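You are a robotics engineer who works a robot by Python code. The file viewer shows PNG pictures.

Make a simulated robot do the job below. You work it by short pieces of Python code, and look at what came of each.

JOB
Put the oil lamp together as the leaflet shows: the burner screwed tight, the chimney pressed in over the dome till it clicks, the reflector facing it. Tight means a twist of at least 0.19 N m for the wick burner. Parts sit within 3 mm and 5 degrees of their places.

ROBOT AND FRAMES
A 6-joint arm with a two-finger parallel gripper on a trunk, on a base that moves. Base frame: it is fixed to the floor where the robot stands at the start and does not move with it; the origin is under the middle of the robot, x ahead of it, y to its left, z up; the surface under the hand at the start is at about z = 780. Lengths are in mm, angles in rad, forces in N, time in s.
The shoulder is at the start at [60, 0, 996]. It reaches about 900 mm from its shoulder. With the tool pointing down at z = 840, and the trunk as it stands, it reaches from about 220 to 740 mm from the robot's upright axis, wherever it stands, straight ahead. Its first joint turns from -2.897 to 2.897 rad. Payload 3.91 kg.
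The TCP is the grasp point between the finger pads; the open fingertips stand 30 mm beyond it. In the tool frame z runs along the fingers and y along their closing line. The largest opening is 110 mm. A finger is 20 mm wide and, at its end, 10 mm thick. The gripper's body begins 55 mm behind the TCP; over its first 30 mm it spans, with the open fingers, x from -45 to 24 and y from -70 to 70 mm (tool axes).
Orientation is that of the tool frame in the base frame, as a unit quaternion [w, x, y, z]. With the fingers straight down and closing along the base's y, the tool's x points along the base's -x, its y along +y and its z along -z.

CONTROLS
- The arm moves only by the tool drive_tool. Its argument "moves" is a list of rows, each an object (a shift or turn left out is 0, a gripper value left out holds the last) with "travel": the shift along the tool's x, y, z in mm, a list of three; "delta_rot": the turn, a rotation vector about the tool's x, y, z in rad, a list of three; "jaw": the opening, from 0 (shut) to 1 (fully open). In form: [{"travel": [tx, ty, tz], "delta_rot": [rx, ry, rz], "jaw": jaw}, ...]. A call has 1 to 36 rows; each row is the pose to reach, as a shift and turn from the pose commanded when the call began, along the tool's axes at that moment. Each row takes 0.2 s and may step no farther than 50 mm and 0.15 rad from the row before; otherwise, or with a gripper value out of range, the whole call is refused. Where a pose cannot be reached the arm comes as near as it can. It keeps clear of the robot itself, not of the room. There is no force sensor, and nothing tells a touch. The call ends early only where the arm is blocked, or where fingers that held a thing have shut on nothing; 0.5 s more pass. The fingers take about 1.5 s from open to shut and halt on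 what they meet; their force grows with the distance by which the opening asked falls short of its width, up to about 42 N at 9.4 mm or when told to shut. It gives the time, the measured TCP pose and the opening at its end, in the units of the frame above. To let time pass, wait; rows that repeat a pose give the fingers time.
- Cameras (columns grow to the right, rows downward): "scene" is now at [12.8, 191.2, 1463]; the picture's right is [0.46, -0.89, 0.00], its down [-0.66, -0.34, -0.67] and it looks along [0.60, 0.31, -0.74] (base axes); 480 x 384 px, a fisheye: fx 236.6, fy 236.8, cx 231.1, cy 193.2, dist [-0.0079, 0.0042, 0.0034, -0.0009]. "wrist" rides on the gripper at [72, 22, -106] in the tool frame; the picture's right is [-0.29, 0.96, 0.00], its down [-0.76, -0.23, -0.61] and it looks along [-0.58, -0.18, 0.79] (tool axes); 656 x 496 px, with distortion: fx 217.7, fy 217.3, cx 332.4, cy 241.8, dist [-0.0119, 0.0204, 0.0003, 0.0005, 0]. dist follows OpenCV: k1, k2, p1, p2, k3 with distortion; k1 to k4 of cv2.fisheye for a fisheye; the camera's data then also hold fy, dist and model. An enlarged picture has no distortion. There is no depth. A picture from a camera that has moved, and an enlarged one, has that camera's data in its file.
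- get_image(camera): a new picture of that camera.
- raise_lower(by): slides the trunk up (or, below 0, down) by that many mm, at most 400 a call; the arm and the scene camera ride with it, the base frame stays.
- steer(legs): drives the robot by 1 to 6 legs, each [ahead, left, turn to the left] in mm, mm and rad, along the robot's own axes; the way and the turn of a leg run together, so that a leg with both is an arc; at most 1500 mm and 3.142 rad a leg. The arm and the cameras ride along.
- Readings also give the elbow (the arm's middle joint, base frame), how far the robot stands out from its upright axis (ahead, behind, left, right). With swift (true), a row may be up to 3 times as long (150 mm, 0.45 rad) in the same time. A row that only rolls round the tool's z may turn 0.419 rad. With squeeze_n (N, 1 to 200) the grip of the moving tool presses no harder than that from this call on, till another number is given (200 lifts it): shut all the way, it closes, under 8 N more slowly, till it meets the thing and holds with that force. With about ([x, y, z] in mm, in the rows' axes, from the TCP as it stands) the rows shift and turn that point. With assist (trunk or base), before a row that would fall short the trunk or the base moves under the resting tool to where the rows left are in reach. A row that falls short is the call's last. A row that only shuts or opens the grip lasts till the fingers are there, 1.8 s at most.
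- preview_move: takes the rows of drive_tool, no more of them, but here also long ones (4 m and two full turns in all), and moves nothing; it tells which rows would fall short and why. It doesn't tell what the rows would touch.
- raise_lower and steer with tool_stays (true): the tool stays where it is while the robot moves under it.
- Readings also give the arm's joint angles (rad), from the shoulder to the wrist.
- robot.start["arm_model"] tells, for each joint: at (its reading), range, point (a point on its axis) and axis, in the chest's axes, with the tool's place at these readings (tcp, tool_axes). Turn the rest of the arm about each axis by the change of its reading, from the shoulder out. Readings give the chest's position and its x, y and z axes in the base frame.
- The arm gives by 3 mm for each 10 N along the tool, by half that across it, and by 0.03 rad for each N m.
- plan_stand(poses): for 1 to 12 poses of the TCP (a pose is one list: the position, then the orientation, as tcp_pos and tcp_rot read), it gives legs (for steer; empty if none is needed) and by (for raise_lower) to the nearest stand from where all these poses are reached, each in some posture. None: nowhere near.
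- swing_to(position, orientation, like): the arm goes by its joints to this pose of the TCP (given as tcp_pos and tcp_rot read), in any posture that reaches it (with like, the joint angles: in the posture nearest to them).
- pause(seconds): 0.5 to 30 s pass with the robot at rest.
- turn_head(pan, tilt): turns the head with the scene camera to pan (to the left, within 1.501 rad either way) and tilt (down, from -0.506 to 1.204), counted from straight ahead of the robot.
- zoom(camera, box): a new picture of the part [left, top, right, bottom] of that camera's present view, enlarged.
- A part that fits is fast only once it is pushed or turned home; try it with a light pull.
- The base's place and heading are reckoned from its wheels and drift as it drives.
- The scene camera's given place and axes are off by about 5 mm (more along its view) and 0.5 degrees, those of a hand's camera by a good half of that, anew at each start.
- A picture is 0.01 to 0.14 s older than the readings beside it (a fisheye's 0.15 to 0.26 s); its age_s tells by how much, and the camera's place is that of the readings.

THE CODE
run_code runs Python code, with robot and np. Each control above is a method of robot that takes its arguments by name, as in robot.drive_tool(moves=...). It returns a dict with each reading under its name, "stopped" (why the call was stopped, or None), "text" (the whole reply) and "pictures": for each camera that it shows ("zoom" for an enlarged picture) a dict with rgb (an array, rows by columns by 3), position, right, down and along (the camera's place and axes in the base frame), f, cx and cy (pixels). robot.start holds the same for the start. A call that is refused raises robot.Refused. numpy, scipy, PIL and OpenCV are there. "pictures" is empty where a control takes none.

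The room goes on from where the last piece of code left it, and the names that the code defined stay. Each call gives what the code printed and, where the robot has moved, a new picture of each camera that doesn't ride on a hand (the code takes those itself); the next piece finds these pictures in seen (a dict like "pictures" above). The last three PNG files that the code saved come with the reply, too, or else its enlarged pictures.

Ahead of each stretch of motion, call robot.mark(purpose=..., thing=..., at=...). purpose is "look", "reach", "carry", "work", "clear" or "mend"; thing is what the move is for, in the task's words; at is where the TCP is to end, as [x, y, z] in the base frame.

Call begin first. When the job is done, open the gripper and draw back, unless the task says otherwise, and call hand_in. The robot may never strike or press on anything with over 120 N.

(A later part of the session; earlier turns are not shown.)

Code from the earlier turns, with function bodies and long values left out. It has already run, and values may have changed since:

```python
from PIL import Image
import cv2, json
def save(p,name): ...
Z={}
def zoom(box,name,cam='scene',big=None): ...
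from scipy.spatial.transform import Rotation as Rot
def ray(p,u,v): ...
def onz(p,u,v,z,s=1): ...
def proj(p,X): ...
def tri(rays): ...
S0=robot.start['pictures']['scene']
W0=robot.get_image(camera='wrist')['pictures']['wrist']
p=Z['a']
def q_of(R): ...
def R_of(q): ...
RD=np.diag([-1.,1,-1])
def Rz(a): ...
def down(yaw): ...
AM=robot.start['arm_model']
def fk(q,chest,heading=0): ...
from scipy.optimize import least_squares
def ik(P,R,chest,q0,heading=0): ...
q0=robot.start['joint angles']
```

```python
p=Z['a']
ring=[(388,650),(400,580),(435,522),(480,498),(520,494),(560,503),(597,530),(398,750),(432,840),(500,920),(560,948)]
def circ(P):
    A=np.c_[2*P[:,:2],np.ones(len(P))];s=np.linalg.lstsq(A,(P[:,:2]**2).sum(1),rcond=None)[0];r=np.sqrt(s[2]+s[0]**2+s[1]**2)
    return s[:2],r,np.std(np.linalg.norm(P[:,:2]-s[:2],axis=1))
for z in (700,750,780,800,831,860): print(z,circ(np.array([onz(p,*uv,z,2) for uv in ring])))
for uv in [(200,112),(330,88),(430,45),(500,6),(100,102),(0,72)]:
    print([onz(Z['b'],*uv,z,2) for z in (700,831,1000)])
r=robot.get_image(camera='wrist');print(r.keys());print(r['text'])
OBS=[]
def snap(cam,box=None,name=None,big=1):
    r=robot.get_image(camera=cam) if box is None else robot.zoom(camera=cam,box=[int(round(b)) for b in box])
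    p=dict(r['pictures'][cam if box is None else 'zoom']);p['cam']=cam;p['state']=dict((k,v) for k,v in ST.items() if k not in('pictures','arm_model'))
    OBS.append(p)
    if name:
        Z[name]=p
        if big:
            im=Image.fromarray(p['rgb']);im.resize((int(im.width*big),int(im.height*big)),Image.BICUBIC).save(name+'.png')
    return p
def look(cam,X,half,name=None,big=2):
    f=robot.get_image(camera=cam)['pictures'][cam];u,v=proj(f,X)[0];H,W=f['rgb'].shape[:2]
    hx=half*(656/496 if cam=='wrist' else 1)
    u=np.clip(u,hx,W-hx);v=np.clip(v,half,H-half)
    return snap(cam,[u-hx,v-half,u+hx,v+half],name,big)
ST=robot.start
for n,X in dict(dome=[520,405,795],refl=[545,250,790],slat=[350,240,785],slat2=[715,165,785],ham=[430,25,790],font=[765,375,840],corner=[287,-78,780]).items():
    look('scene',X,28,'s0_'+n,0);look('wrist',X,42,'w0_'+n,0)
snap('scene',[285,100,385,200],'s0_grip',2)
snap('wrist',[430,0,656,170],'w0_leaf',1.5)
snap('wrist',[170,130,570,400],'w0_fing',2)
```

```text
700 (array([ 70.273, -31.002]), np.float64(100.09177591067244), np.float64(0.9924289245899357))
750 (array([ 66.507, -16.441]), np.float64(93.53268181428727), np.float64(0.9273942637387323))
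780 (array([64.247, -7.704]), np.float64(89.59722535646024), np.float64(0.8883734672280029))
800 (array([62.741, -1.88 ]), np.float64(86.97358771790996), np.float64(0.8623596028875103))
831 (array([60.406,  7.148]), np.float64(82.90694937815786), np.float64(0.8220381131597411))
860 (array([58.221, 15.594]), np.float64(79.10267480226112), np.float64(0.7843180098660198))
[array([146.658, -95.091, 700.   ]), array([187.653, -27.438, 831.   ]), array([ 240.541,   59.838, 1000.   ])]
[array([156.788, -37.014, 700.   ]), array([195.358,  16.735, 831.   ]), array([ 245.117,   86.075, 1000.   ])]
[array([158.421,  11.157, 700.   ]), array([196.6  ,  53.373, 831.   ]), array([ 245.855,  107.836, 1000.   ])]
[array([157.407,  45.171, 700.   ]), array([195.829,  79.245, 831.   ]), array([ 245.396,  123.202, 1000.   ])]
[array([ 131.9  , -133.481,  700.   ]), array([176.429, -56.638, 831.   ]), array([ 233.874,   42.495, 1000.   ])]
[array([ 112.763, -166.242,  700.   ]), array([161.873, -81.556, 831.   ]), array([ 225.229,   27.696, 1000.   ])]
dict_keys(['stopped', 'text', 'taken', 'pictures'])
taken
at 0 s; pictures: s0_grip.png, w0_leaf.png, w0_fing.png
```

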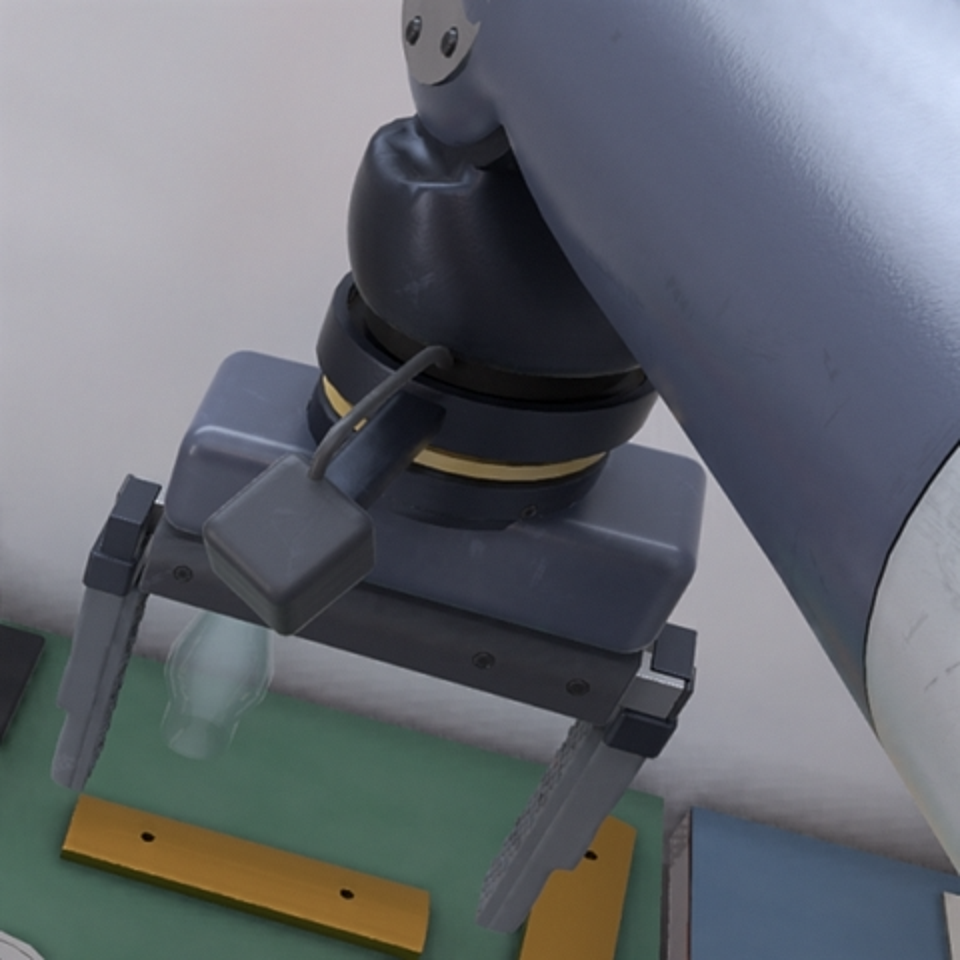

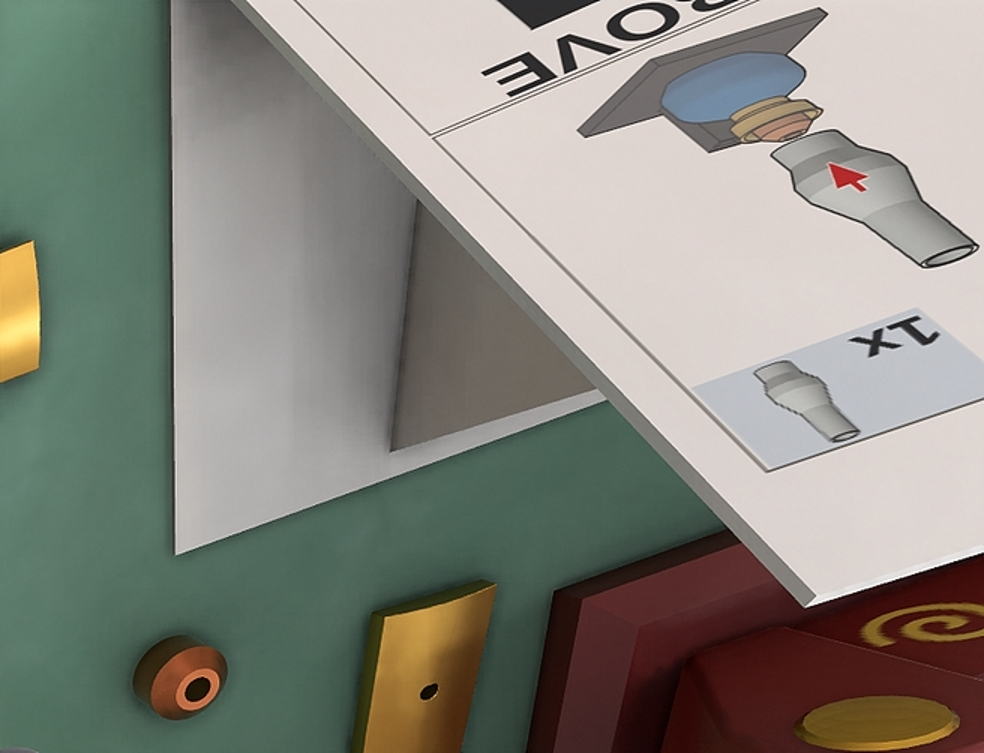

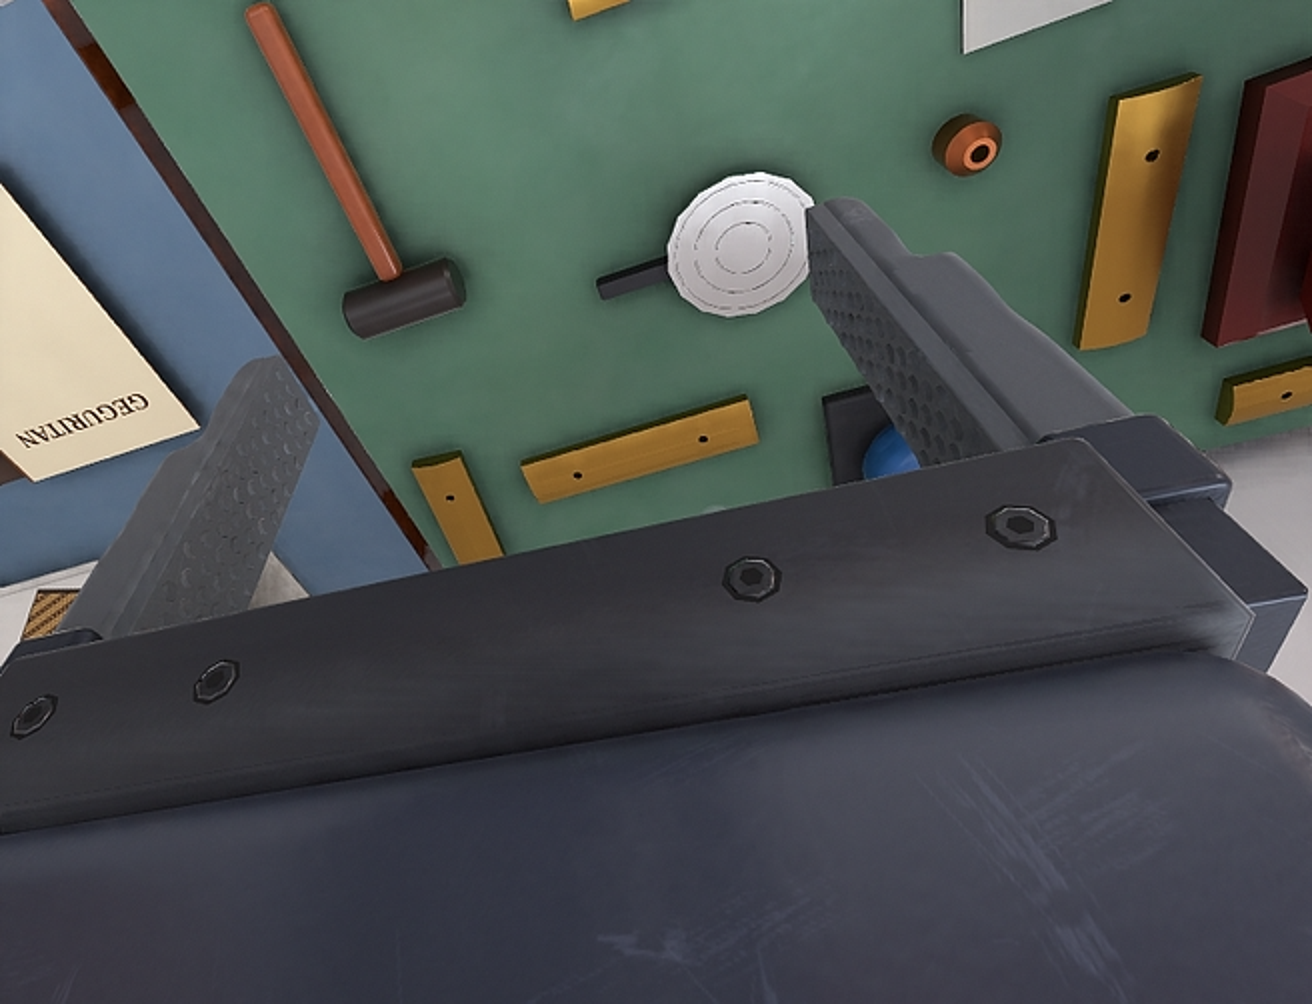

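```python
robot.mark(purpose='reach',thing='wick burner',at=[300,895,960])
ST=robot.raise_lower(by=80);print(ST['text'])
for n,X in dict(dome=[520,405,795],refl=[545,250,790],slat=[350,240,785],slat2=[715,165,785],font=[765,375,840],corner=[287,-78,780]).items():
    look('scene',X,28,'s1_'+n,0);look('wrist',X,42,'w1_'+n,0)
ST=robot.steer(legs=[[5,130,0],[50,130,0]]);print(ST['text'])
snap('wrist',None,'w2',1.5)
look('scene',[300,895,840],25,'s2_burner')
```

```text
t: 1.5
tcp_pos: [390.3, 166.3, 1221.0]
tcp_rot: [-0.001, 0.0, 1.0, -0.001]
grip_width: 109.9
joint angles: [-0.464, 0.169, 0.0, 1.353, 0.0, 1.62, 0.464]
elbow: [89.2, 12.0, 1441.2]
trunk travel left (down, up): [-516.0, 74.0]
robot x, y, heading: [1.2, -0.1, -0.001]
stands out: [442.0, 296.0, 296.0, 296.0]
chest position: [0.7, 0.3, 1076.0]
chest axes: [[1.0, 0.0, -0.0003], [0.0, 1.0, -0.0008], [0.0003, 0.0008, 1.0]]
head pan, tilt: [0.476, 0.831]
t: 4.0
tcp_pos: [447.7, 425.3, 1222.2]
tcp_rot: [-0.001, 0.0, 1.0, -0.001]
grip_width: 109.9
joint angles: [-0.464, 0.169, 0.0, 1.351, 0.0, 1.621, 0.464]
elbow: [141.9, 271.9, 1437.5]
trunk travel left (down, up): [-516.0, 74.0]
robot x, y, heading: [50.7, 258.2, -0.004]
stands out: [442.0, 296.0, 296.0, 296.0]
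chest position: [55.8, 259.4, 1075.9]
chest axes: [[1.0, -0.0006, -0.0003], [0.0006, 1.0, -0.0009], [0.0003, 0.0009, 1.0]]
head pan, tilt: [0.476, 0.831]
at 4 s; pictures: scene, w2.png, s2_burner.png
```

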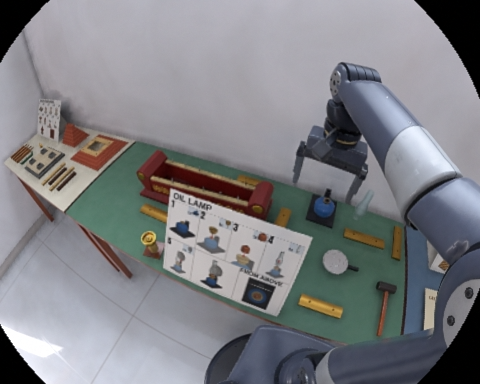

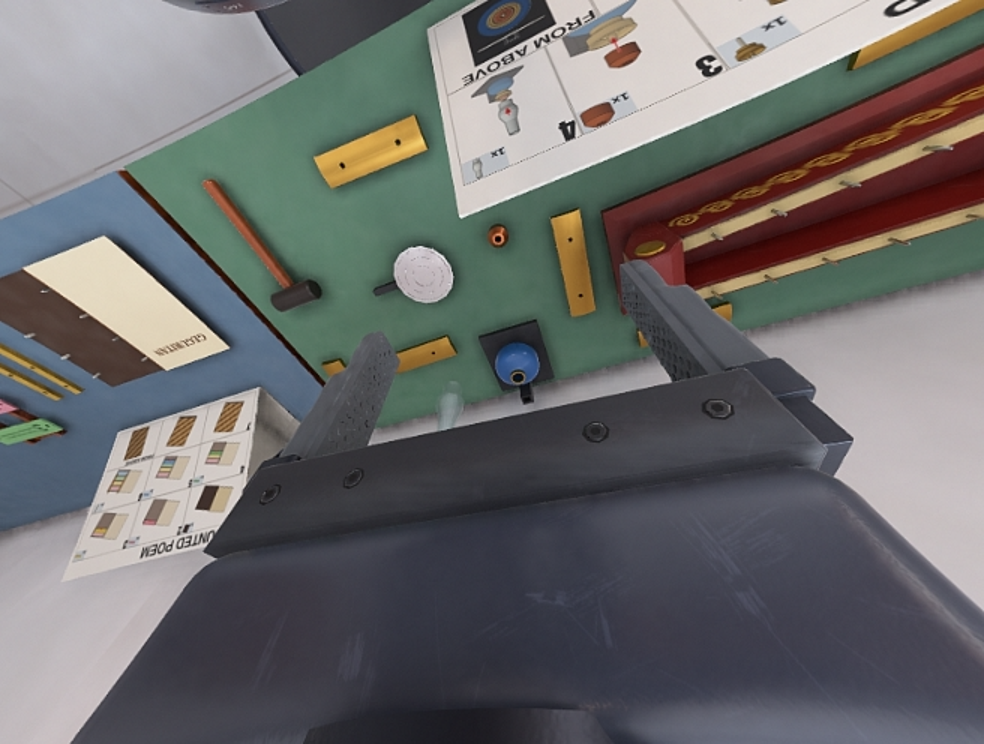

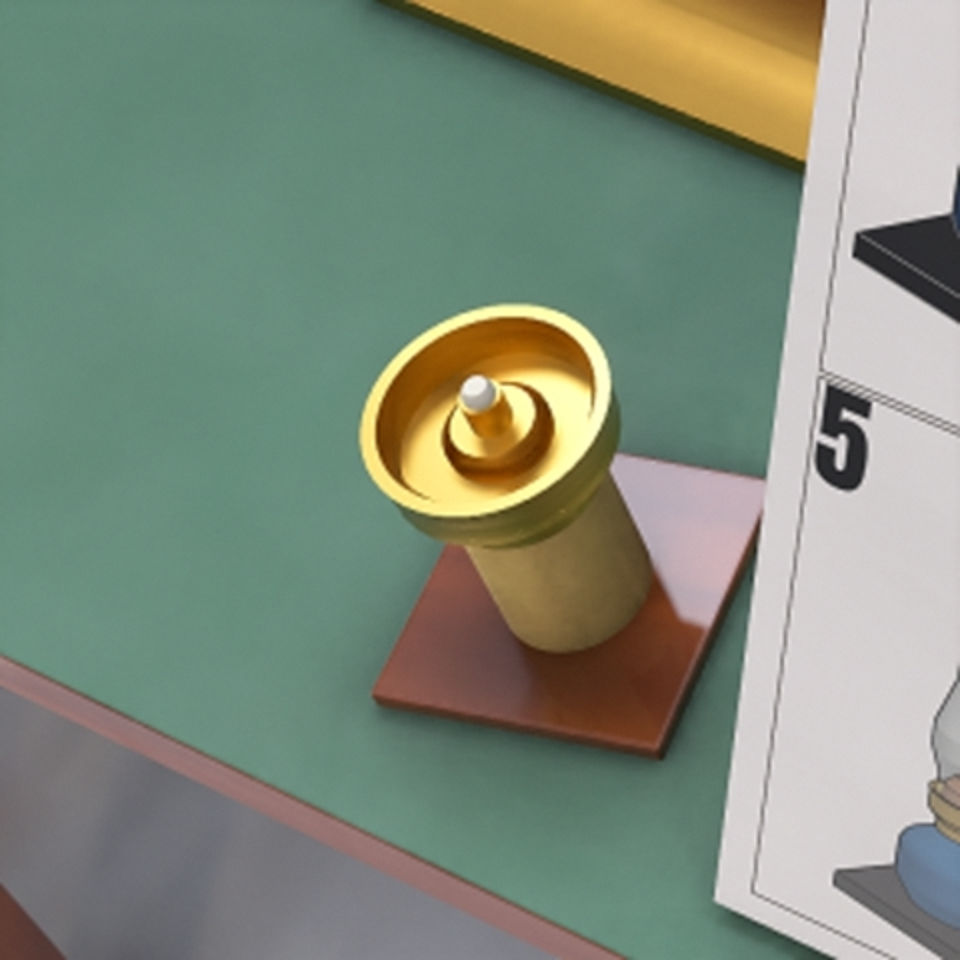

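```python
for n,X in dict(refl=[545,250,790],slat=[350,240,785],slat2=[715,165,785],corner=[287,-78,780]).items():
    look('scene',X,28,'s2_'+n,0);look('wrist',X,42,'w2_'+n,0)
look('wrist',[520,405,795],42,'w2_dome',0)
look('scene',[775,375,830],24,'s2_font');look('scene',[822,200,860],24,'s2_chim');look('wrist',[775,375,830],36,'w2_font')
for n in ['s0_font','s1_font','s2_font','w0_font','w1_font','w2_font']:
    p=Z[n];s=p['state'];print(n,p['position'],np.round(p['right'],4).tolist(),np.round(p['along'],4).tolist(),p['f'],p['cx'],p['cy'],'rel tcp',R_of(s['tcp_rot']).T@(p['position']-s['tcp_pos']),'rel chest',p['position']-s['chest position'],s['tcp_rot'],s['joint angles'])
```

```text
s0_font [  12.8  191.2 1463. ] [0.4583, -0.8888, 0.0005] [0.5987, 0.3083, -0.7393] 1790.6 -108.4 504.3 rel tcp [ 378.842   25.2   -320.643] rel chest [ 13.1 190.6 466.5] [-0.001, 0.0, 1.0, 0.0] [-0.463, 0.169, 0.0, 1.351, 0.0, 1.621, 0.463]
s1_font [  12.9  191.3 1543.2] [0.4583, -0.8888, 0.0005] [0.5986, 0.3083, -0.7393] 1790.6 -81.5 392.1 rel tcp [ 378.044   24.356 -321.494] rel chest [ 12.2 191.  467.2] [-0.001, 0.0, 1.0, -0.001] [-0.464, 0.169, 0.0, 1.353, 0.0, 1.62, 0.464]
s2_font [  68.5  450.5 1543.2] [0.4578, -0.889, 0.0006] [0.5988, 0.3078, -0.7394] 1790.6 -524.8 157.5 rel tcp [ 379.841   24.559 -320.291] rel chest [ 12.7 191.1 467.3] [-0.001, 0.0, 1.0, -0.001] [-0.464, 0.169, 0.0, 1.351, 0.0, 1.621, 0.464]
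w0_font [ 317.9  187.5 1247.2] [0.2899, 0.9571, 0.0] [0.5803, -0.1757, -0.7952] 1291.8 -395.7 130.5 rel tcp [  73.311   21.5   -105.454] rel chest [318.2 186.9 250.7] [-0.001, 0.0, 1.0, 0.0] [-0.463, 0.169, 0.0, 1.351, 0.0, 1.621, 0.463]
w1_font [ 318.9  188.4 1326.9] [0.2906, 0.9569, -0.001] [0.5818, -0.1776, -0.7937] 1289.0 -317.6 249.8 rel tcp [  71.612   21.888 -105.801] rel chest [318.2 188.1 250.9] [-0.001, 0.0, 1.0, -0.001] [-0.464, 0.169, 0.0, 1.353, 0.0, 1.62, 0.464]
w2_font [ 374.3  448.  1327.2] [0.2912, 0.9567, -0.0013] [0.5813, -0.178, -0.794] 1503.1 216.7 208.0 rel tcp [  73.61    22.49  -104.898] rel chest [318.5 188.6 251.3] [-0.001, 0.0, 1.0, -0.001] [-0.464, 0.169, 0.0, 1.351, 0.0, 1.621, 0.464]
at 4 s; pictures: s2_font.png, s2_chim.png, w2_font.png
```

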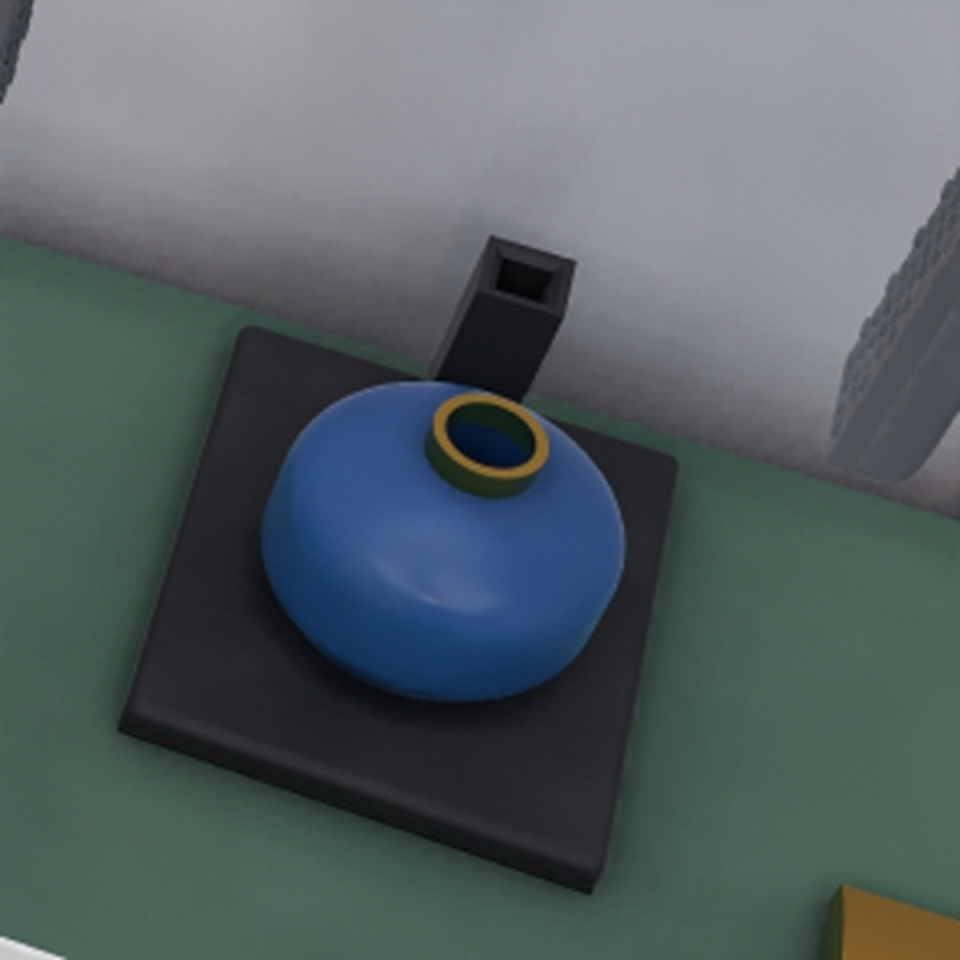

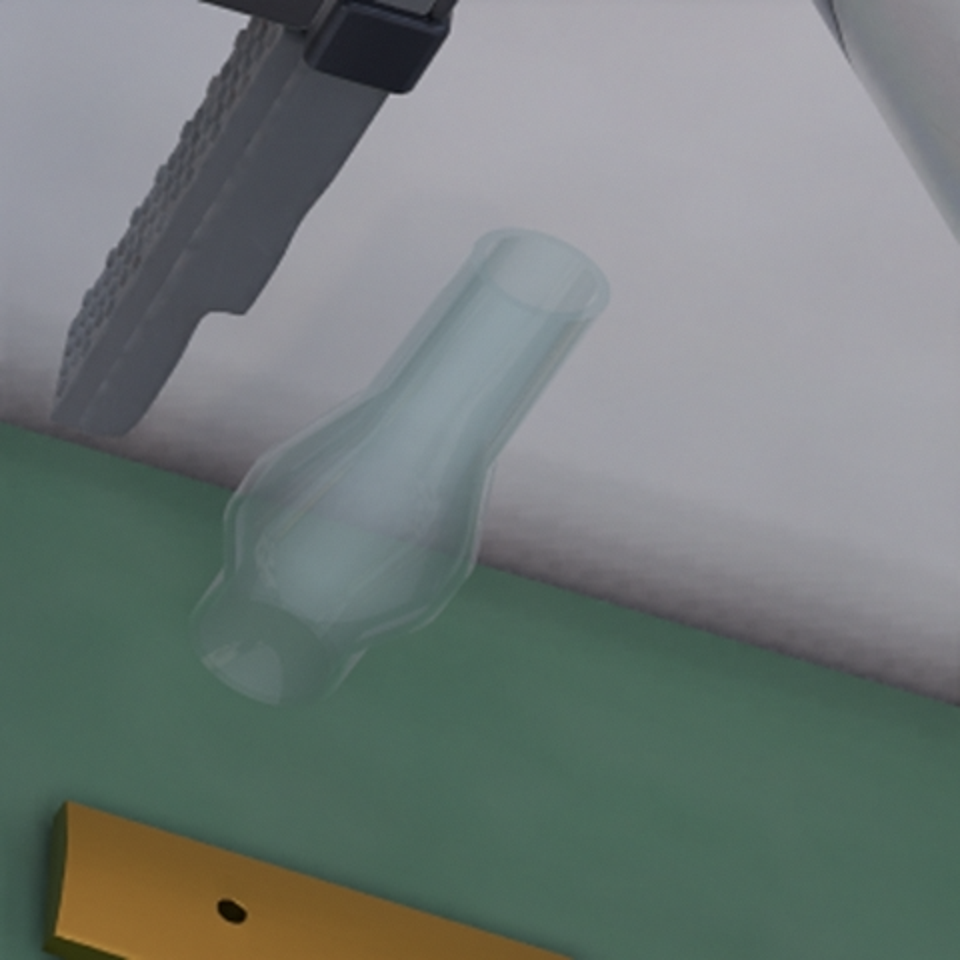

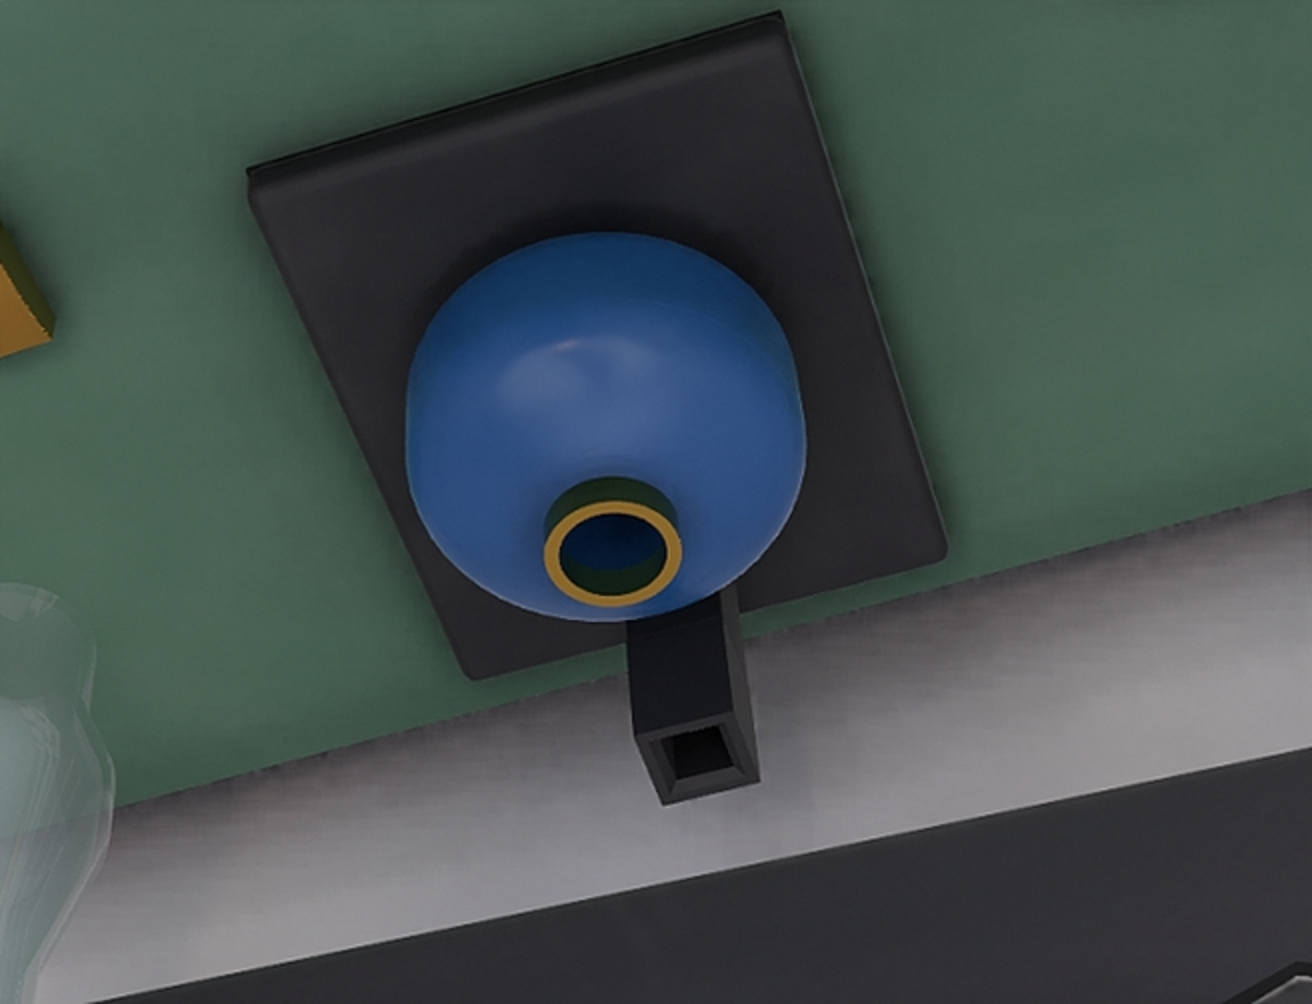

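```python
F={} # feature -> list of (picture name,u,v)
def add(f,n,u,v,s=2): F.setdefault(f,{})[n]=((u+.5)/s-.5,(v+.5)/s-.5)
add('neck','font0',498,394);add('neck','s2_font',490.5,435.5);add('neck','w2_font',612.5,553)
add('bFL','font0',180,700);add('bFL','s2_font',118,730);add('bFL','w2_font',781,11)
add('bFR','font0',598,829);add('bFR','s2_font',592,894);add('bFR','w2_font',246,169)
for f,a,b,c in [('sBL',(541,238),(491,235),(760,781)),('sBR',(617,258),(576,261),(664,805)),('sFR',(595,302),(563,316),(636,736)),('sFL',(517,282),(477,289),(734,712))]:
    add(f,'font0',*a);add(f,'s2_font',*b);add(f,'w2_font',*c)
add('cup','burner0',415,356);add('cup','s2_burner',486,410)
add('hFL','burner0',351,657);add('hFL','s2_burner',375,704);add('hFR','burner0',600,695);add('hFR','s2_burner',663,759)
for f in F: print(f,tri([ray(Z[n],*uv) for n,uv in F[f].items()]))
def blob(p,uv,rad=22):
    g=p['rgb'][...,0].astype(float);H,W=g.shape;u,v=int(uv[0]),int(uv[1])
    if not(rad<u<W-rad and rad<v<H-rad): return None
    w=g[v-rad:v+rad+1,u-rad:u+rad+1];th=(np.percentile(w,75)+w.min())/2
    n,l,st,c=cv2.connectedComponentsWithStats((w<th).astype(np.uint8));best=None
    for i in range(1,n):
        x,y,ww,hh,a=st[i]
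        if x>0 and y>0 and x+ww<2*rad+1 and y+hh<2*rad+1 and a>30 and a>.6*ww*hh and w.min()<70:
            d=np.linalg.norm(c[i]-rad)
            if best is None or d<best[0]: best=(d,c[i]+[u-rad,v-rad])
    return None if best is None else best[1]
H0={'h1':onz(Z['a'],251,21,789,2),'h2':onz(Z['a'],345,61,789,2),'h3':onz(Z['s0_grip'],147,837,789,2),'h4':onz(Z['s0_grip'],347,894,789,2),'dome':onz(Z['dome0'],486,434,804,2),'h5':onz(Z['w0_leaf'],429,692,789,1.5)}
for f,X in H0.items():
    for n,p in Z.items():
        if 'cam' in p and p['f']>1000:
            c=blob(p,proj(p,X)[0],34)
            if c is not None: add(f,n,*c,s=1)
    X,e=tri([ray(Z[n],*uv) for n,uv in F[f].items()]);print(f,H0[f],X,dict(zip(F[f],np.round(e,1).tolist())))
```

```text
neck (array([750.292, 372.288, 871.524]), [np.float64(0.6179057021895081), np.float64(2.6249892328237148), np.float64(2.5026608017510217)])
bFL (array([688.388, 428.484, 789.178]), [np.float64(0.7213931915582849), np.float64(2.5064151858002126), np.float64(2.90384086506785)])
bFR (array([691.684, 311.281, 791.042]), [np.float64(0.5649946067389419), np.float64(2.2846325209454514), np.float64(2.2373539882001148)])
sBL (array([821.728, 385.659, 869.814]), [np.float64(0.5421055717264005), np.float64(2.6666276895014263), np.float64(2.4943431942682115)])
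sBR (array([822.852, 364.333, 869.565]), [np.float64(0.5026729748682501), np.float64(2.582255207145098), np.float64(2.3461477567785174)])
sFR (array([802.532, 363.54 , 868.699]), [np.float64(0.48112439216334896), np.float64(2.6334862657979135), np.float64(2.347675356464162)])
sFL (array([801.389, 384.984, 868.995]), [np.float64(0.7080122733267384), np.float64(2.6384674628837956), np.float64(2.5611819487825946)])
cup (array([298.528, 889.589, 866.906]), [np.float64(0.109728299297277), np.float64(0.10972829929724538)])
hFL (array([255.418, 914.647, 782.95 ]), [np.float64(0.7304966219398228), np.float64(0.7304966219398553)])
hFR (array([275.309, 847.244, 783.417]), [np.float64(0.2568750986738672), np.float64(0.25687509867396485)])
h1 [369.241 315.659 789.   ] [365.747 312.584 793.738] {'s0_slat': 2.0, 's1_slat': 1.5, 'w1_slat': 3.9, 's2_slat': 0.6}
h2 [371.468 227.688 789.   ] [367.321 225.239 794.512] {'s0_slat': 2.0, 's1_slat': 1.6, 'w1_slat': 4.1, 's2_slat': 0.7}
h3 [709.08  216.108 789.   ] [701.346 212.998 795.672] {'s0_slat2': 2.9, 'w0_slat2': 3.5, 's1_slat2': 2.8, 'w1_slat2': 3.5, 's2_slat2': 3.1, 'w2_slat2': 2.3}
h4 [717.07  107.974 789.   ] [711.665 106.42  792.871] {'s0_slat2': 2.7, 'w0_slat2': 3.7, 's1_slat2': 2.7, 'w1_slat2': 3.7, 's2_slat2': 1.8}
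dome [526.8   408.934 804.   ] [525.323 406.644 802.006] {'s0_dome': 3.2, 'w0_dome': 2.9, 's1_dome': 2.0, 'w1_dome': 2.6}
h5 [561.302 513.286 789.   ] [560.651 509.605 794.349] {'w1_dome': 0.4, 'w2_dome': 0.4}
at 4 s; pictures: none, as the robot has not moved
```

```python
from scipy.interpolate import PchipInterpolator
def Rc_of(p):
    M=np.c_[p['right'],p['down'],p['along']];U,_,V=np.linalg.svd(M);return U@V
LOG=[(Z[n]['state'],Z[n]) for n in ('w0_font','w1_font','w2_font')]
def handeye():
    global RTC,PTC
    RTC=Rot.from_matrix([R_of(s['tcp_rot']).T@Rc_of(p) for s,p in LOG]).mean().as_matrix()
    PTC=np.mean([(Rc_of(p)@RTC.T).T@(p['position']-s['tcp_pos']) for s,p in LOG],0)
handeye()
def toolpose(p):
    R=Rc_of(p)@RTC.T;return p['position']-R@PTC,R
def update(r):
    global ST,TP,TR,WP
    ST=r;WP=robot.get_image(camera='wrist')['pictures']['wrist'];LOG.append(({k:v for k,v in r.items() if k!='pictures'},WP));TP,TR=toolpose(WP)
TP,TR=toolpose(Z['w2_font']);CP,CR=TP.copy(),TR.copy();JAW=1.0
def rows_of(poses):
    out=[]
    for P,R,j in poses:
        d={'travel':(CR.T@(P-CP)).tolist(),'delta_rot':Rot.from_matrix(CR.T@R).as_rotvec().tolist()}
        if j is not None:d['jaw']=float(np.clip(j,0,1))
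        out.append(d)
    return out
def send(poses,**kw):
    global CP,CR,JAW
    r=robot.drive_tool(moves=rows_of(poses),**kw);update(r)
    CP,CR=np.array(poses[-1][0],float),poses[-1][1]
    for _,_,j in poses:
        if j is not None: JAW=j
    print('t',r['t'],'stopped',r['stopped'],'tcp',TP,'err',TP-CP,'rot err',np.round(Rot.from_matrix(TR@CR.T).as_rotvec(),4).tolist(),'grip',r['grip_width'],'q',r['joint angles'],'chest',r['chest position'])
    if r['stopped']: print(r['text']);CP,CR=TP.copy(),TR.copy()
    return r
def path(wps,jaw=None,step=42,astep=.13,nmin=2):
    Ps=[CP]+[np.array(w[0],float) for w in wps];Rs=[CR]
    for w in wps: Rs.append(Rs[-1] if w[1] is None else w[1])
    rv=[Rot.from_matrix(R@CR.T).as_rotvec() for R in Rs]
    cost=lambda P1,R1,P2,R2:max(np.linalg.norm(P2-P1)/step,Rot.from_matrix(R2@R1.T).magnitude()/astep,1e-6)
    s=np.r_[0,np.cumsum([cost(Ps[i],Rs[i],Ps[i+1],Rs[i+1]) for i in range(len(wps))])]
    f=PchipInterpolator(s,np.c_[Ps,rv]);g=lambda t:(f(t)[:3],Rot.from_rotvec(f(t)[3:]).as_matrix()@CR)
    tt=np.linspace(0,s[-1],300);G=[g(t) for t in tt];L=np.r_[0,np.cumsum([cost(*G[i],*G[i+1]) for i in range(299)])]
    n=nmin
    while True:
        k=np.arange(n);v=np.minimum(1,np.minimum((k+1)/2.5,(n-k)/3.5))
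        if v.sum()>=L[-1]:break
        n+=1
    c=np.cumsum(v)/v.sum()
    return [(*g(np.interp(x*L[-1],L,tt)),jaw) for x in c]
def go(wps,jaw=None,step=42,astep=.13,sync=True,nmin=2,**kw):
    global CP,CR
    if sync: CP,CR=TP.copy(),TR.copy()
    return send(path(wps,jaw,step,astep,nmin),**kw)
print(PTC,RTC)
RB=down(np.pi/2)
robot.mark(purpose='reach',thing='wick burner',at=[298,889,945])
go([([325,690,1165],down(1.0)),([298,870,1060],RB),([298,889,945],RB)],jaw=0.75)
snap('wrist',None,'w3',1.5);look('wrist',[298,889,855],62,'w3_burner');look('scene',[298,889,885],36,'s3_burner')
```

```text
[  72.844   21.959 -105.384] [[-0.291 -0.759 -0.583]
 [ 0.957 -0.231 -0.176]
 [-0.001 -0.609  0.793]]
t 8.8 stopped None tcp [297.37  888.841 944.899] err [-0.63  -0.159 -0.101] rot err [-0.0016, -0.0001, -0.0014] grip 83.2 q [-1.29, 1.187, 0.0, 0.56, 0.0, 1.393, -0.279] chest [55.1, 261.5, 1076.9]
at 9 s; pictures: scene, w3.png, w3_burner.png, s3_burner.png
```

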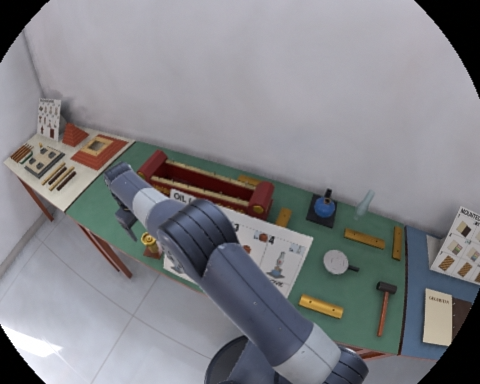

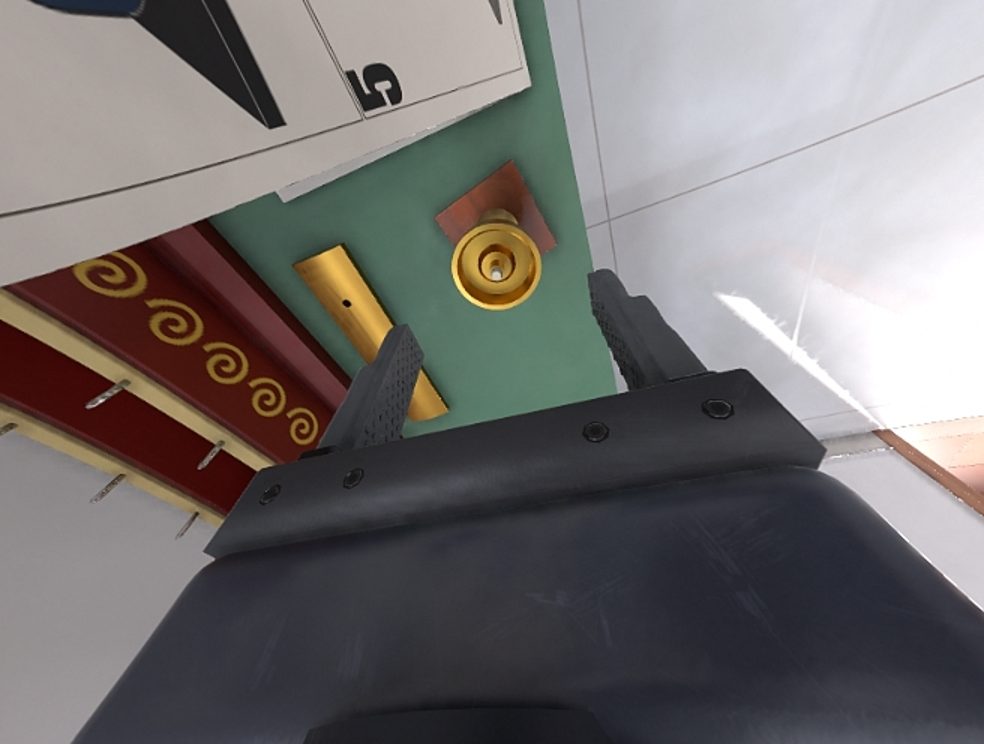

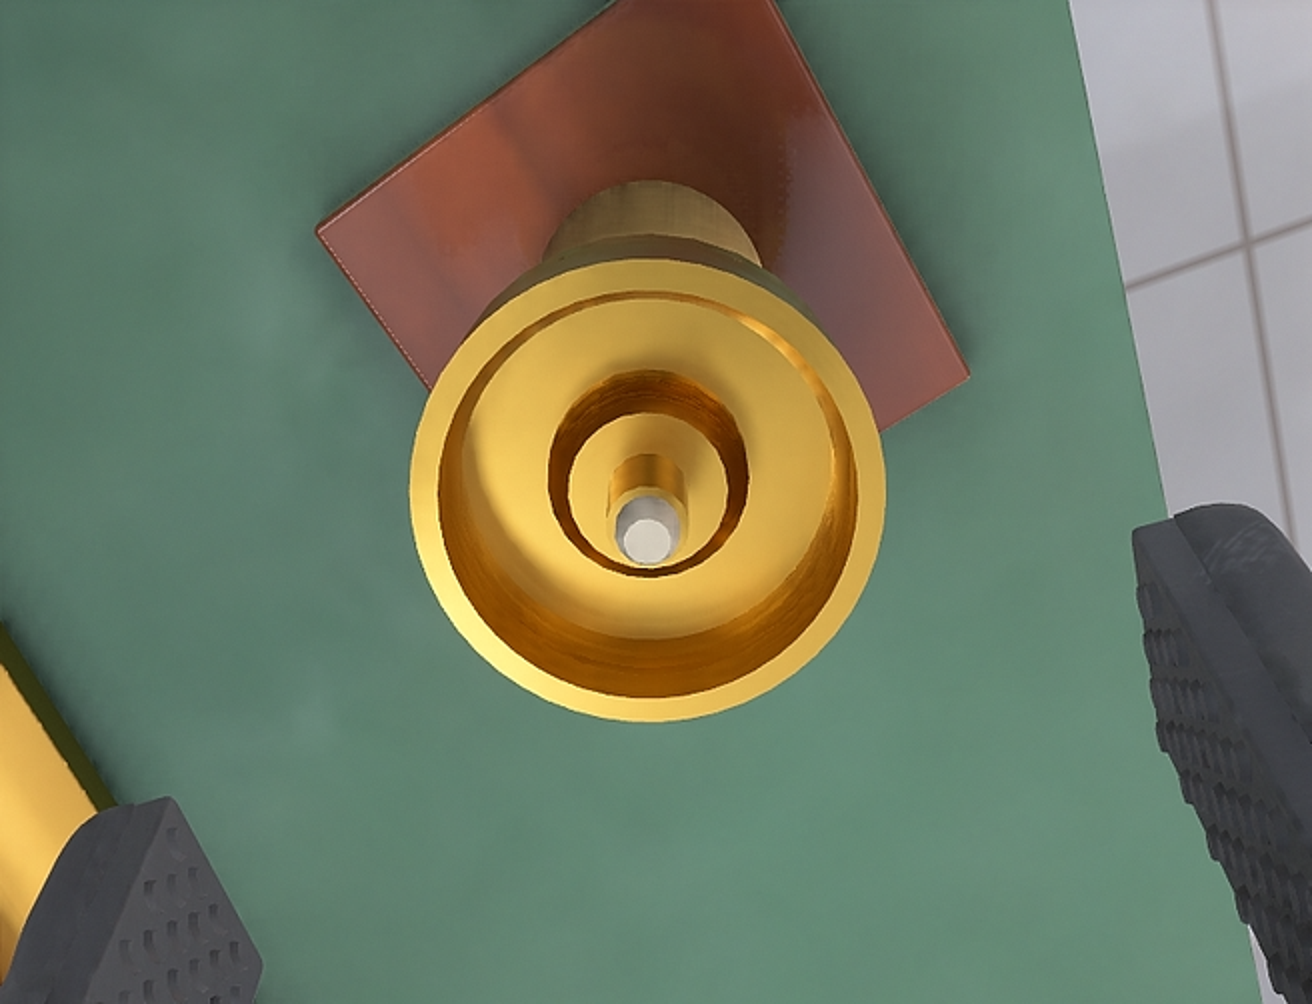

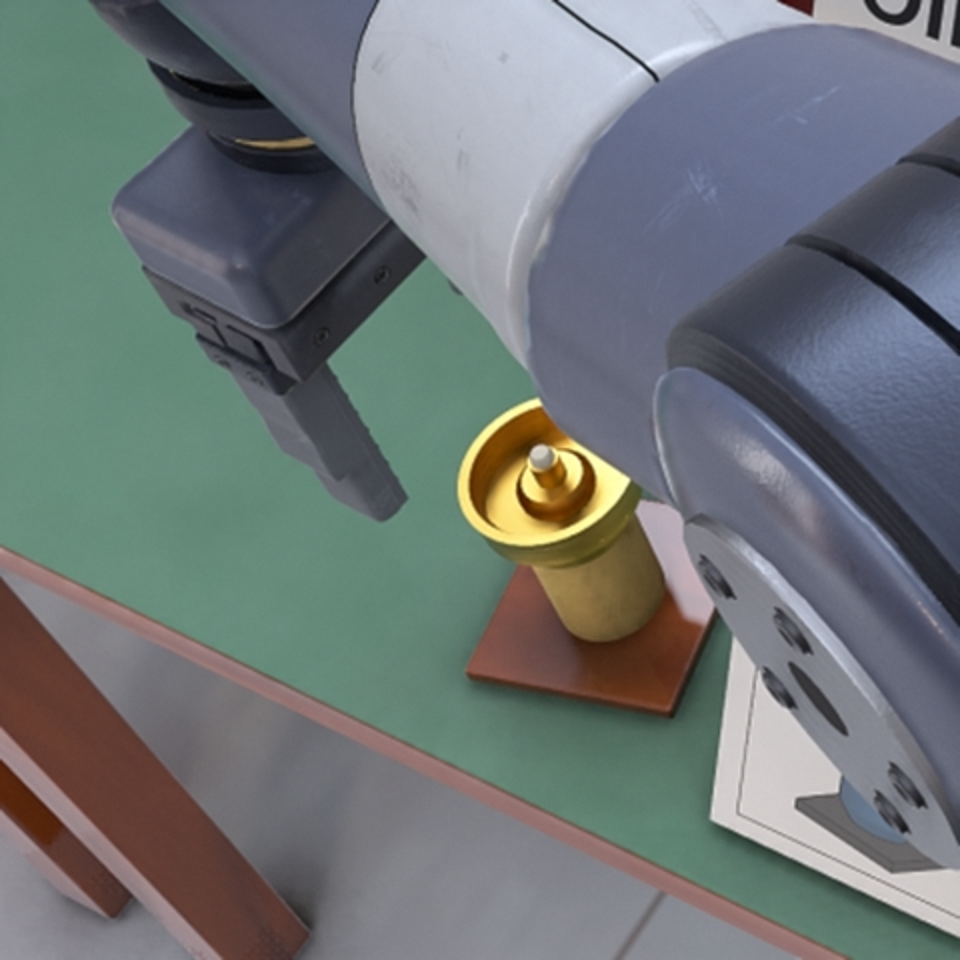

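```python
for n in ('font0','burner0','dome0','refl0','chim0'): Z[n]['cam']='scene';Z[n]['state']=Z['s0_font']['state']
add('cup','w3_burner',648,492);add('wick','w3_burner',647,540);add('wick','s2_burner',476,388);add('wick','burner0',401,330)
add('hFLt','w3_burner',969,378);add('hFLt','s2_burner',373,696);add('hFLt','burner0',349,644)
add('hBRt','w3_burner',317,233);
add('lfL','burner0',623,795);add('lfL','s2_burner',716,901);add('lfL','w3',531,87,1.5)
G={}
def addg(f,n,u,v,s=2): G.setdefault(f,{})[n]=((u+.5)/s-.5,(v+.5)/s-.5)
for f,uv in zip(('-o','-i','+i','+o'),[(33,716),(216,681),(752,579),(1021,526)]): addg(f,'w0_fing',*uv)
addg('+o','s0_grip',182,573);addg('-i','s0_grip',483,660);addg('-o','s0_grip',577,686);addg('+o','s3_burner',322,336);addg('+i','s3_burner',381,273);addg('+o','chim0',312,327)
addg('t+-','w3_burner',169,797);addg('t--','w3_burner',262,966);addg('t++','w3_burner',1133,530)
addg('t+-','w0_fing',276,356);addg('t--','w0_fing',321,420);addg('t++','w0_fing',807,209)
def tool_at(p):
    t=p['state']['t']
    for s,w in LOG[::-1]:
        if s['t']==t: return toolpose(w)
CAL=np.zeros(15)
def cor(p,c=None):
    c=CAL if c is None else c
    k=0 if p['cam']=='scene' else 6
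    R0=Rc_of(p);P=p['position']+R0@c[k:k+3];R=R0@Rot.from_rotvec(c[k+3:k+6]/1000).as_matrix()
    q=dict(p);q['position']=P;q['right'],q['down'],q['along']=R.T;return q
def drift(p,X,c): return Rz(c[14]/1000)@X+[c[12],c[13],0] if p['state']['t']<2 else X
def BA(verbose=True):
    global CAL,PT,GP
    handeye()
    fs=[f for f in F if len(F[f])>1]
    X0=np.concatenate([CAL,[14,50,30,-63,10,30,0]]+[tri([ray(Z[n],*uv) for n,uv in F[f].items()])[0] for f in fs])
    TT={n:tool_at(Z[n]) for f in G for n in G[f]}
    def res(x,lab=False):
        c=x[:15];g=x[15:22];out=[];L=[];C={}
        def cc(n):
            if n not in C:C[n]=cor(Z[n],c)
            return C[n]
        for i,f in enumerate(fs):
            X=x[22+3*i:25+3*i]
            for n,uv in F[f].items(): out+=list((proj(cc(n),drift(Z[n],X,c))[0]-uv)/.7);L.append((f,n))
        for f in G:
            for n,uv in G[f].items():
                sg=lambda ch:1 if ch=='+' else -1
                if f[0]=='t': Y=[sg(f[1])*g[4],sg(f[2])*(Z[n]['state']['grip_width']/2+g[6]),g[5]];w=2
                else: Y=[g[0],sg(f[0])*(g[1] if f[1]=='o' else g[2]),g[3]];w=.8
                P,R=TT[n];out+=list((proj(cc(n),P+R@Y)[0]-uv)/w);L.append((f,n))
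        if lab: return L,np.reshape(out,(-1,2))
        out+=list(c/np.array([4,4,7,7,7,7,2.5,2.5,4,4,4,4,4,4,6]))+[(g[4]-10)/1,(g[5]-30)/.7,g[6]/.5]
        zs=[x[24+3*fs.index(f)] for f in ('bFL','bFR','hFL','hFR')]
        out+=list((np.array(zs)-np.mean(zs))/.7)
        return np.array(out)
    s=least_squares(res,X0,loss='soft_l1',f_scale=2.0)
    CAL=s.x[:15];GP=s.x[15:22];PT={f:s.x[22+3*i:25+3*i] for i,f in enumerate(fs)}
    sd=np.sqrt(np.diag(np.linalg.inv(s.jac.T@s.jac)))
    print('cal',CAL,'\nsd',sd[:15],'\ngrip',GP)
    if verbose:
        for i,f in enumerate(fs): print(f,PT[f],sd[22+3*i:25+3*i])
    L,r=res(s.x,True);print('rms',np.sqrt((r**2).mean()),[(l,np.round(e,1).tolist()) for l,e in zip(L,r) if np.linalg.norm(e)>2.5])
BA()
```

```text
cal [ 4.558  3.367  0.206 -1.825 -1.036 -0.037 -0.149 -0.596  1.238  2.714
  1.423 -1.351 -0.103  0.223  0.298] 
sd [0.757 0.883 0.802 1.245 1.102 0.789 0.228 0.51  0.983 1.207 1.34  0.784
 0.52  0.656 0.549] 
grip [ 23.342  45.874  25.14  -64.204   9.699  29.86    0.853]
neck [757.426 369.204 860.03 ] [1.595 0.756 2.048]
bFL [692.608 426.07  778.911] [1.325 0.671 2.106]
bFR [697.172 307.36  779.273] [1.342 0.88  2.085]
sBL [830.417 382.877 857.712] [1.914 0.809 2.145]
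sBR [831.752 361.221 857.317] [1.914 0.845 2.136]
sFR [810.912 360.396 856.619] [1.843 0.828 2.134]
sFL [809.626 382.154 857.061] [1.813 0.789 2.115]
cup [296.806 883.13  864.955] [0.282 0.75  1.833]
hFL [254.059 910.084 779.205] [0.46  1.203 2.139]
hFR [274.052 842.857 779.264] [0.424 1.005 2.113]
h1 [363.534 308.497 793.732] [0.619 0.621 2.029]
h2 [365.596 221.434 793.22 ] [0.685 0.793 2.   ]
h3 [702.318 210.545 790.298] [1.382 1.063 2.081]
h4 [709.954 103.805 790.401] [1.844 1.342 2.402]
dome [519.422 401.147 807.373] [1.284 0.867 2.321]
h5 [559.593 510.425 791.955] [1.008 0.524 2.301]
wick [297.877 885.738 871.114] [0.288 0.786 1.854]
hFLt [254.861 909.781 783.053] [0.229 0.77  1.921]
lfL [252.214 809.018 783.528] [0.31  0.571 1.737]
rms 1.0496897372603915 [(('h3', 'w0_slat2'), [0.2, 4.4]), (('h3', 's1_slat2'), [1.0, -2.4]), (('h3', 'w1_slat2'), [0.0, -2.7]), (('h4', 'w0_slat2'), [0.5, 3.4]), (('h4', 'w1_slat2'), [0.0, -3.6]), (('dome', 'w0_dome'), [0.2, 3.7]), (('dome', 'w1_dome'), [-0.4, -5.8])]
at 9 s; pictures: none, as the robot has not moved
```

```python
def circle3(C,r,R=np.eye(3),n=90):
    a=np.linspace(0,2*np.pi,n,endpoint=False);return np.array(C)+(R@np.array([r*np.cos(a),r*np.sin(a),0*a])).T
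def overlay(n,curves,out=None,s=2,raw=False,gain=1):
    p=Z[n];im=cv2.resize(p['rgb'],None,fx=s,fy=s,interpolation=cv2.INTER_CUBIC);q=p if raw else cor(p)
    if gain!=1: im=np.clip(im*float(gain),0,255).astype(np.uint8)
    cols=[(255,0,0),(0,255,255),(255,0,255),(0,255,0),(0,0,255),(255,255,255)]
    for i,c in enumerate(curves):
        for u,v in (proj(q,c)+.5)*s-.5:
            if abs(u)<1e4 and abs(v)<1e4: cv2.circle(im,(int(round(u*8)),int(round(v*8))),8,cols[i%6],-1,cv2.LINE_AA,3)
    Image.fromarray(im).save((out or 'o_'+n)+'.png')
from scipy.ndimage import map_coordinates,gaussian_filter
def edgepts(n,C,r,R=np.eye(3),span=1.5,sel=None,N=90):
    p=cor(Z[n]);im=gaussian_filter(p['rgb'].astype(float),(.8,.8,0));rs=np.linspace(r-span,r+span,41)
    UV=np.array([proj(p,circle3(C,x,R,N)) for x in rs])
    V=np.stack([map_coordinates(im[...,k],[UV[...,1],UV[...,0]],order=1) for k in range(3)],-1)
    g=np.linalg.norm(np.gradient(V,axis=0),axis=2);k=g.argmax(0);ok=(k>1)&(k<39)
    if sel is not None: ok&=sel(np.linspace(0,360,N,endpoint=False))
    return UV[k,np.arange(N)][ok]
def fitcirc(n,uv,z):
    p=cor(Z[n]);P=np.array([onz(p,u,v,z) for u,v in uv]);c,r,_=circ(P)
    s=least_squares(lambda x:np.linalg.norm(P[:,:2]-x[:2],axis=1)-x[2],np.r_[c,r],loss='cauchy',f_scale=.15)
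    return s.x,np.median(abs(s.fun))
look('wrist',[297,885,865],42,'w3_cup',0);look('scene',[300,889,865],16,'s3_cup',0)
for n in ('w3_burner','w3_cup','s2_burner','burner0','s3_cup'):
    uv=edgepts(n,PT['cup'],26,span=2)
    print(n,Z[n]['position'],Z[n]['age_s'],[fitcirc(n,uv,z) for z in (861,865)])
c=PT['cup']
for n in ('w3_cup','s3_cup','burner0'): overlay(n,[circle3(c,26),circle3(c,23),[c+[0,0,h] for h in (0,5,10,15)],circle3(c-[0,0,16],25)])
```

```text
w3_burner [ 275.3  816.2 1050.4] 0.125 [(array([297.392, 884.568,  25.128]), np.float64(0.3732231238822763)), (array([296.926, 883.117,  24.595]), np.float64(0.3655386597196042))]
w3_cup [ 275.3  816.2 1050.4] 0.125 [(array([297.144, 884.676,  25.135]), np.float64(0.34273801597802844)), (array([296.683, 883.223,  24.602]), np.float64(0.3355773435833562))]
s2_burner [  68.5  450.5 1543.2] 0.242 [(array([298.365, 886.873,  26.314]), np.float64(0.0639096352004298)), (array([297.013, 884.275,  26.159]), np.float64(0.06357747722499241))]
burner0 [  12.8  191.2 1463. ] 0.252 [(array([298.49 , 888.687,  26.327]), np.float64(0.09055933289921114)), (array([296.584, 883.999,  26.152]), np.float64(0.09022616888676183))]
s3_cup [  68.3  452.2 1543. ] 0.232 [(array([298.423, 886.262,  26.43 ]), np.float64(0.1313396261033688)), (array([297.068, 883.677,  26.275]), np.float64(0.13061414397781945))]
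at 9 s; pictures: o_w3_cup.png, o_s3_cup.png, o_burner0.png
```

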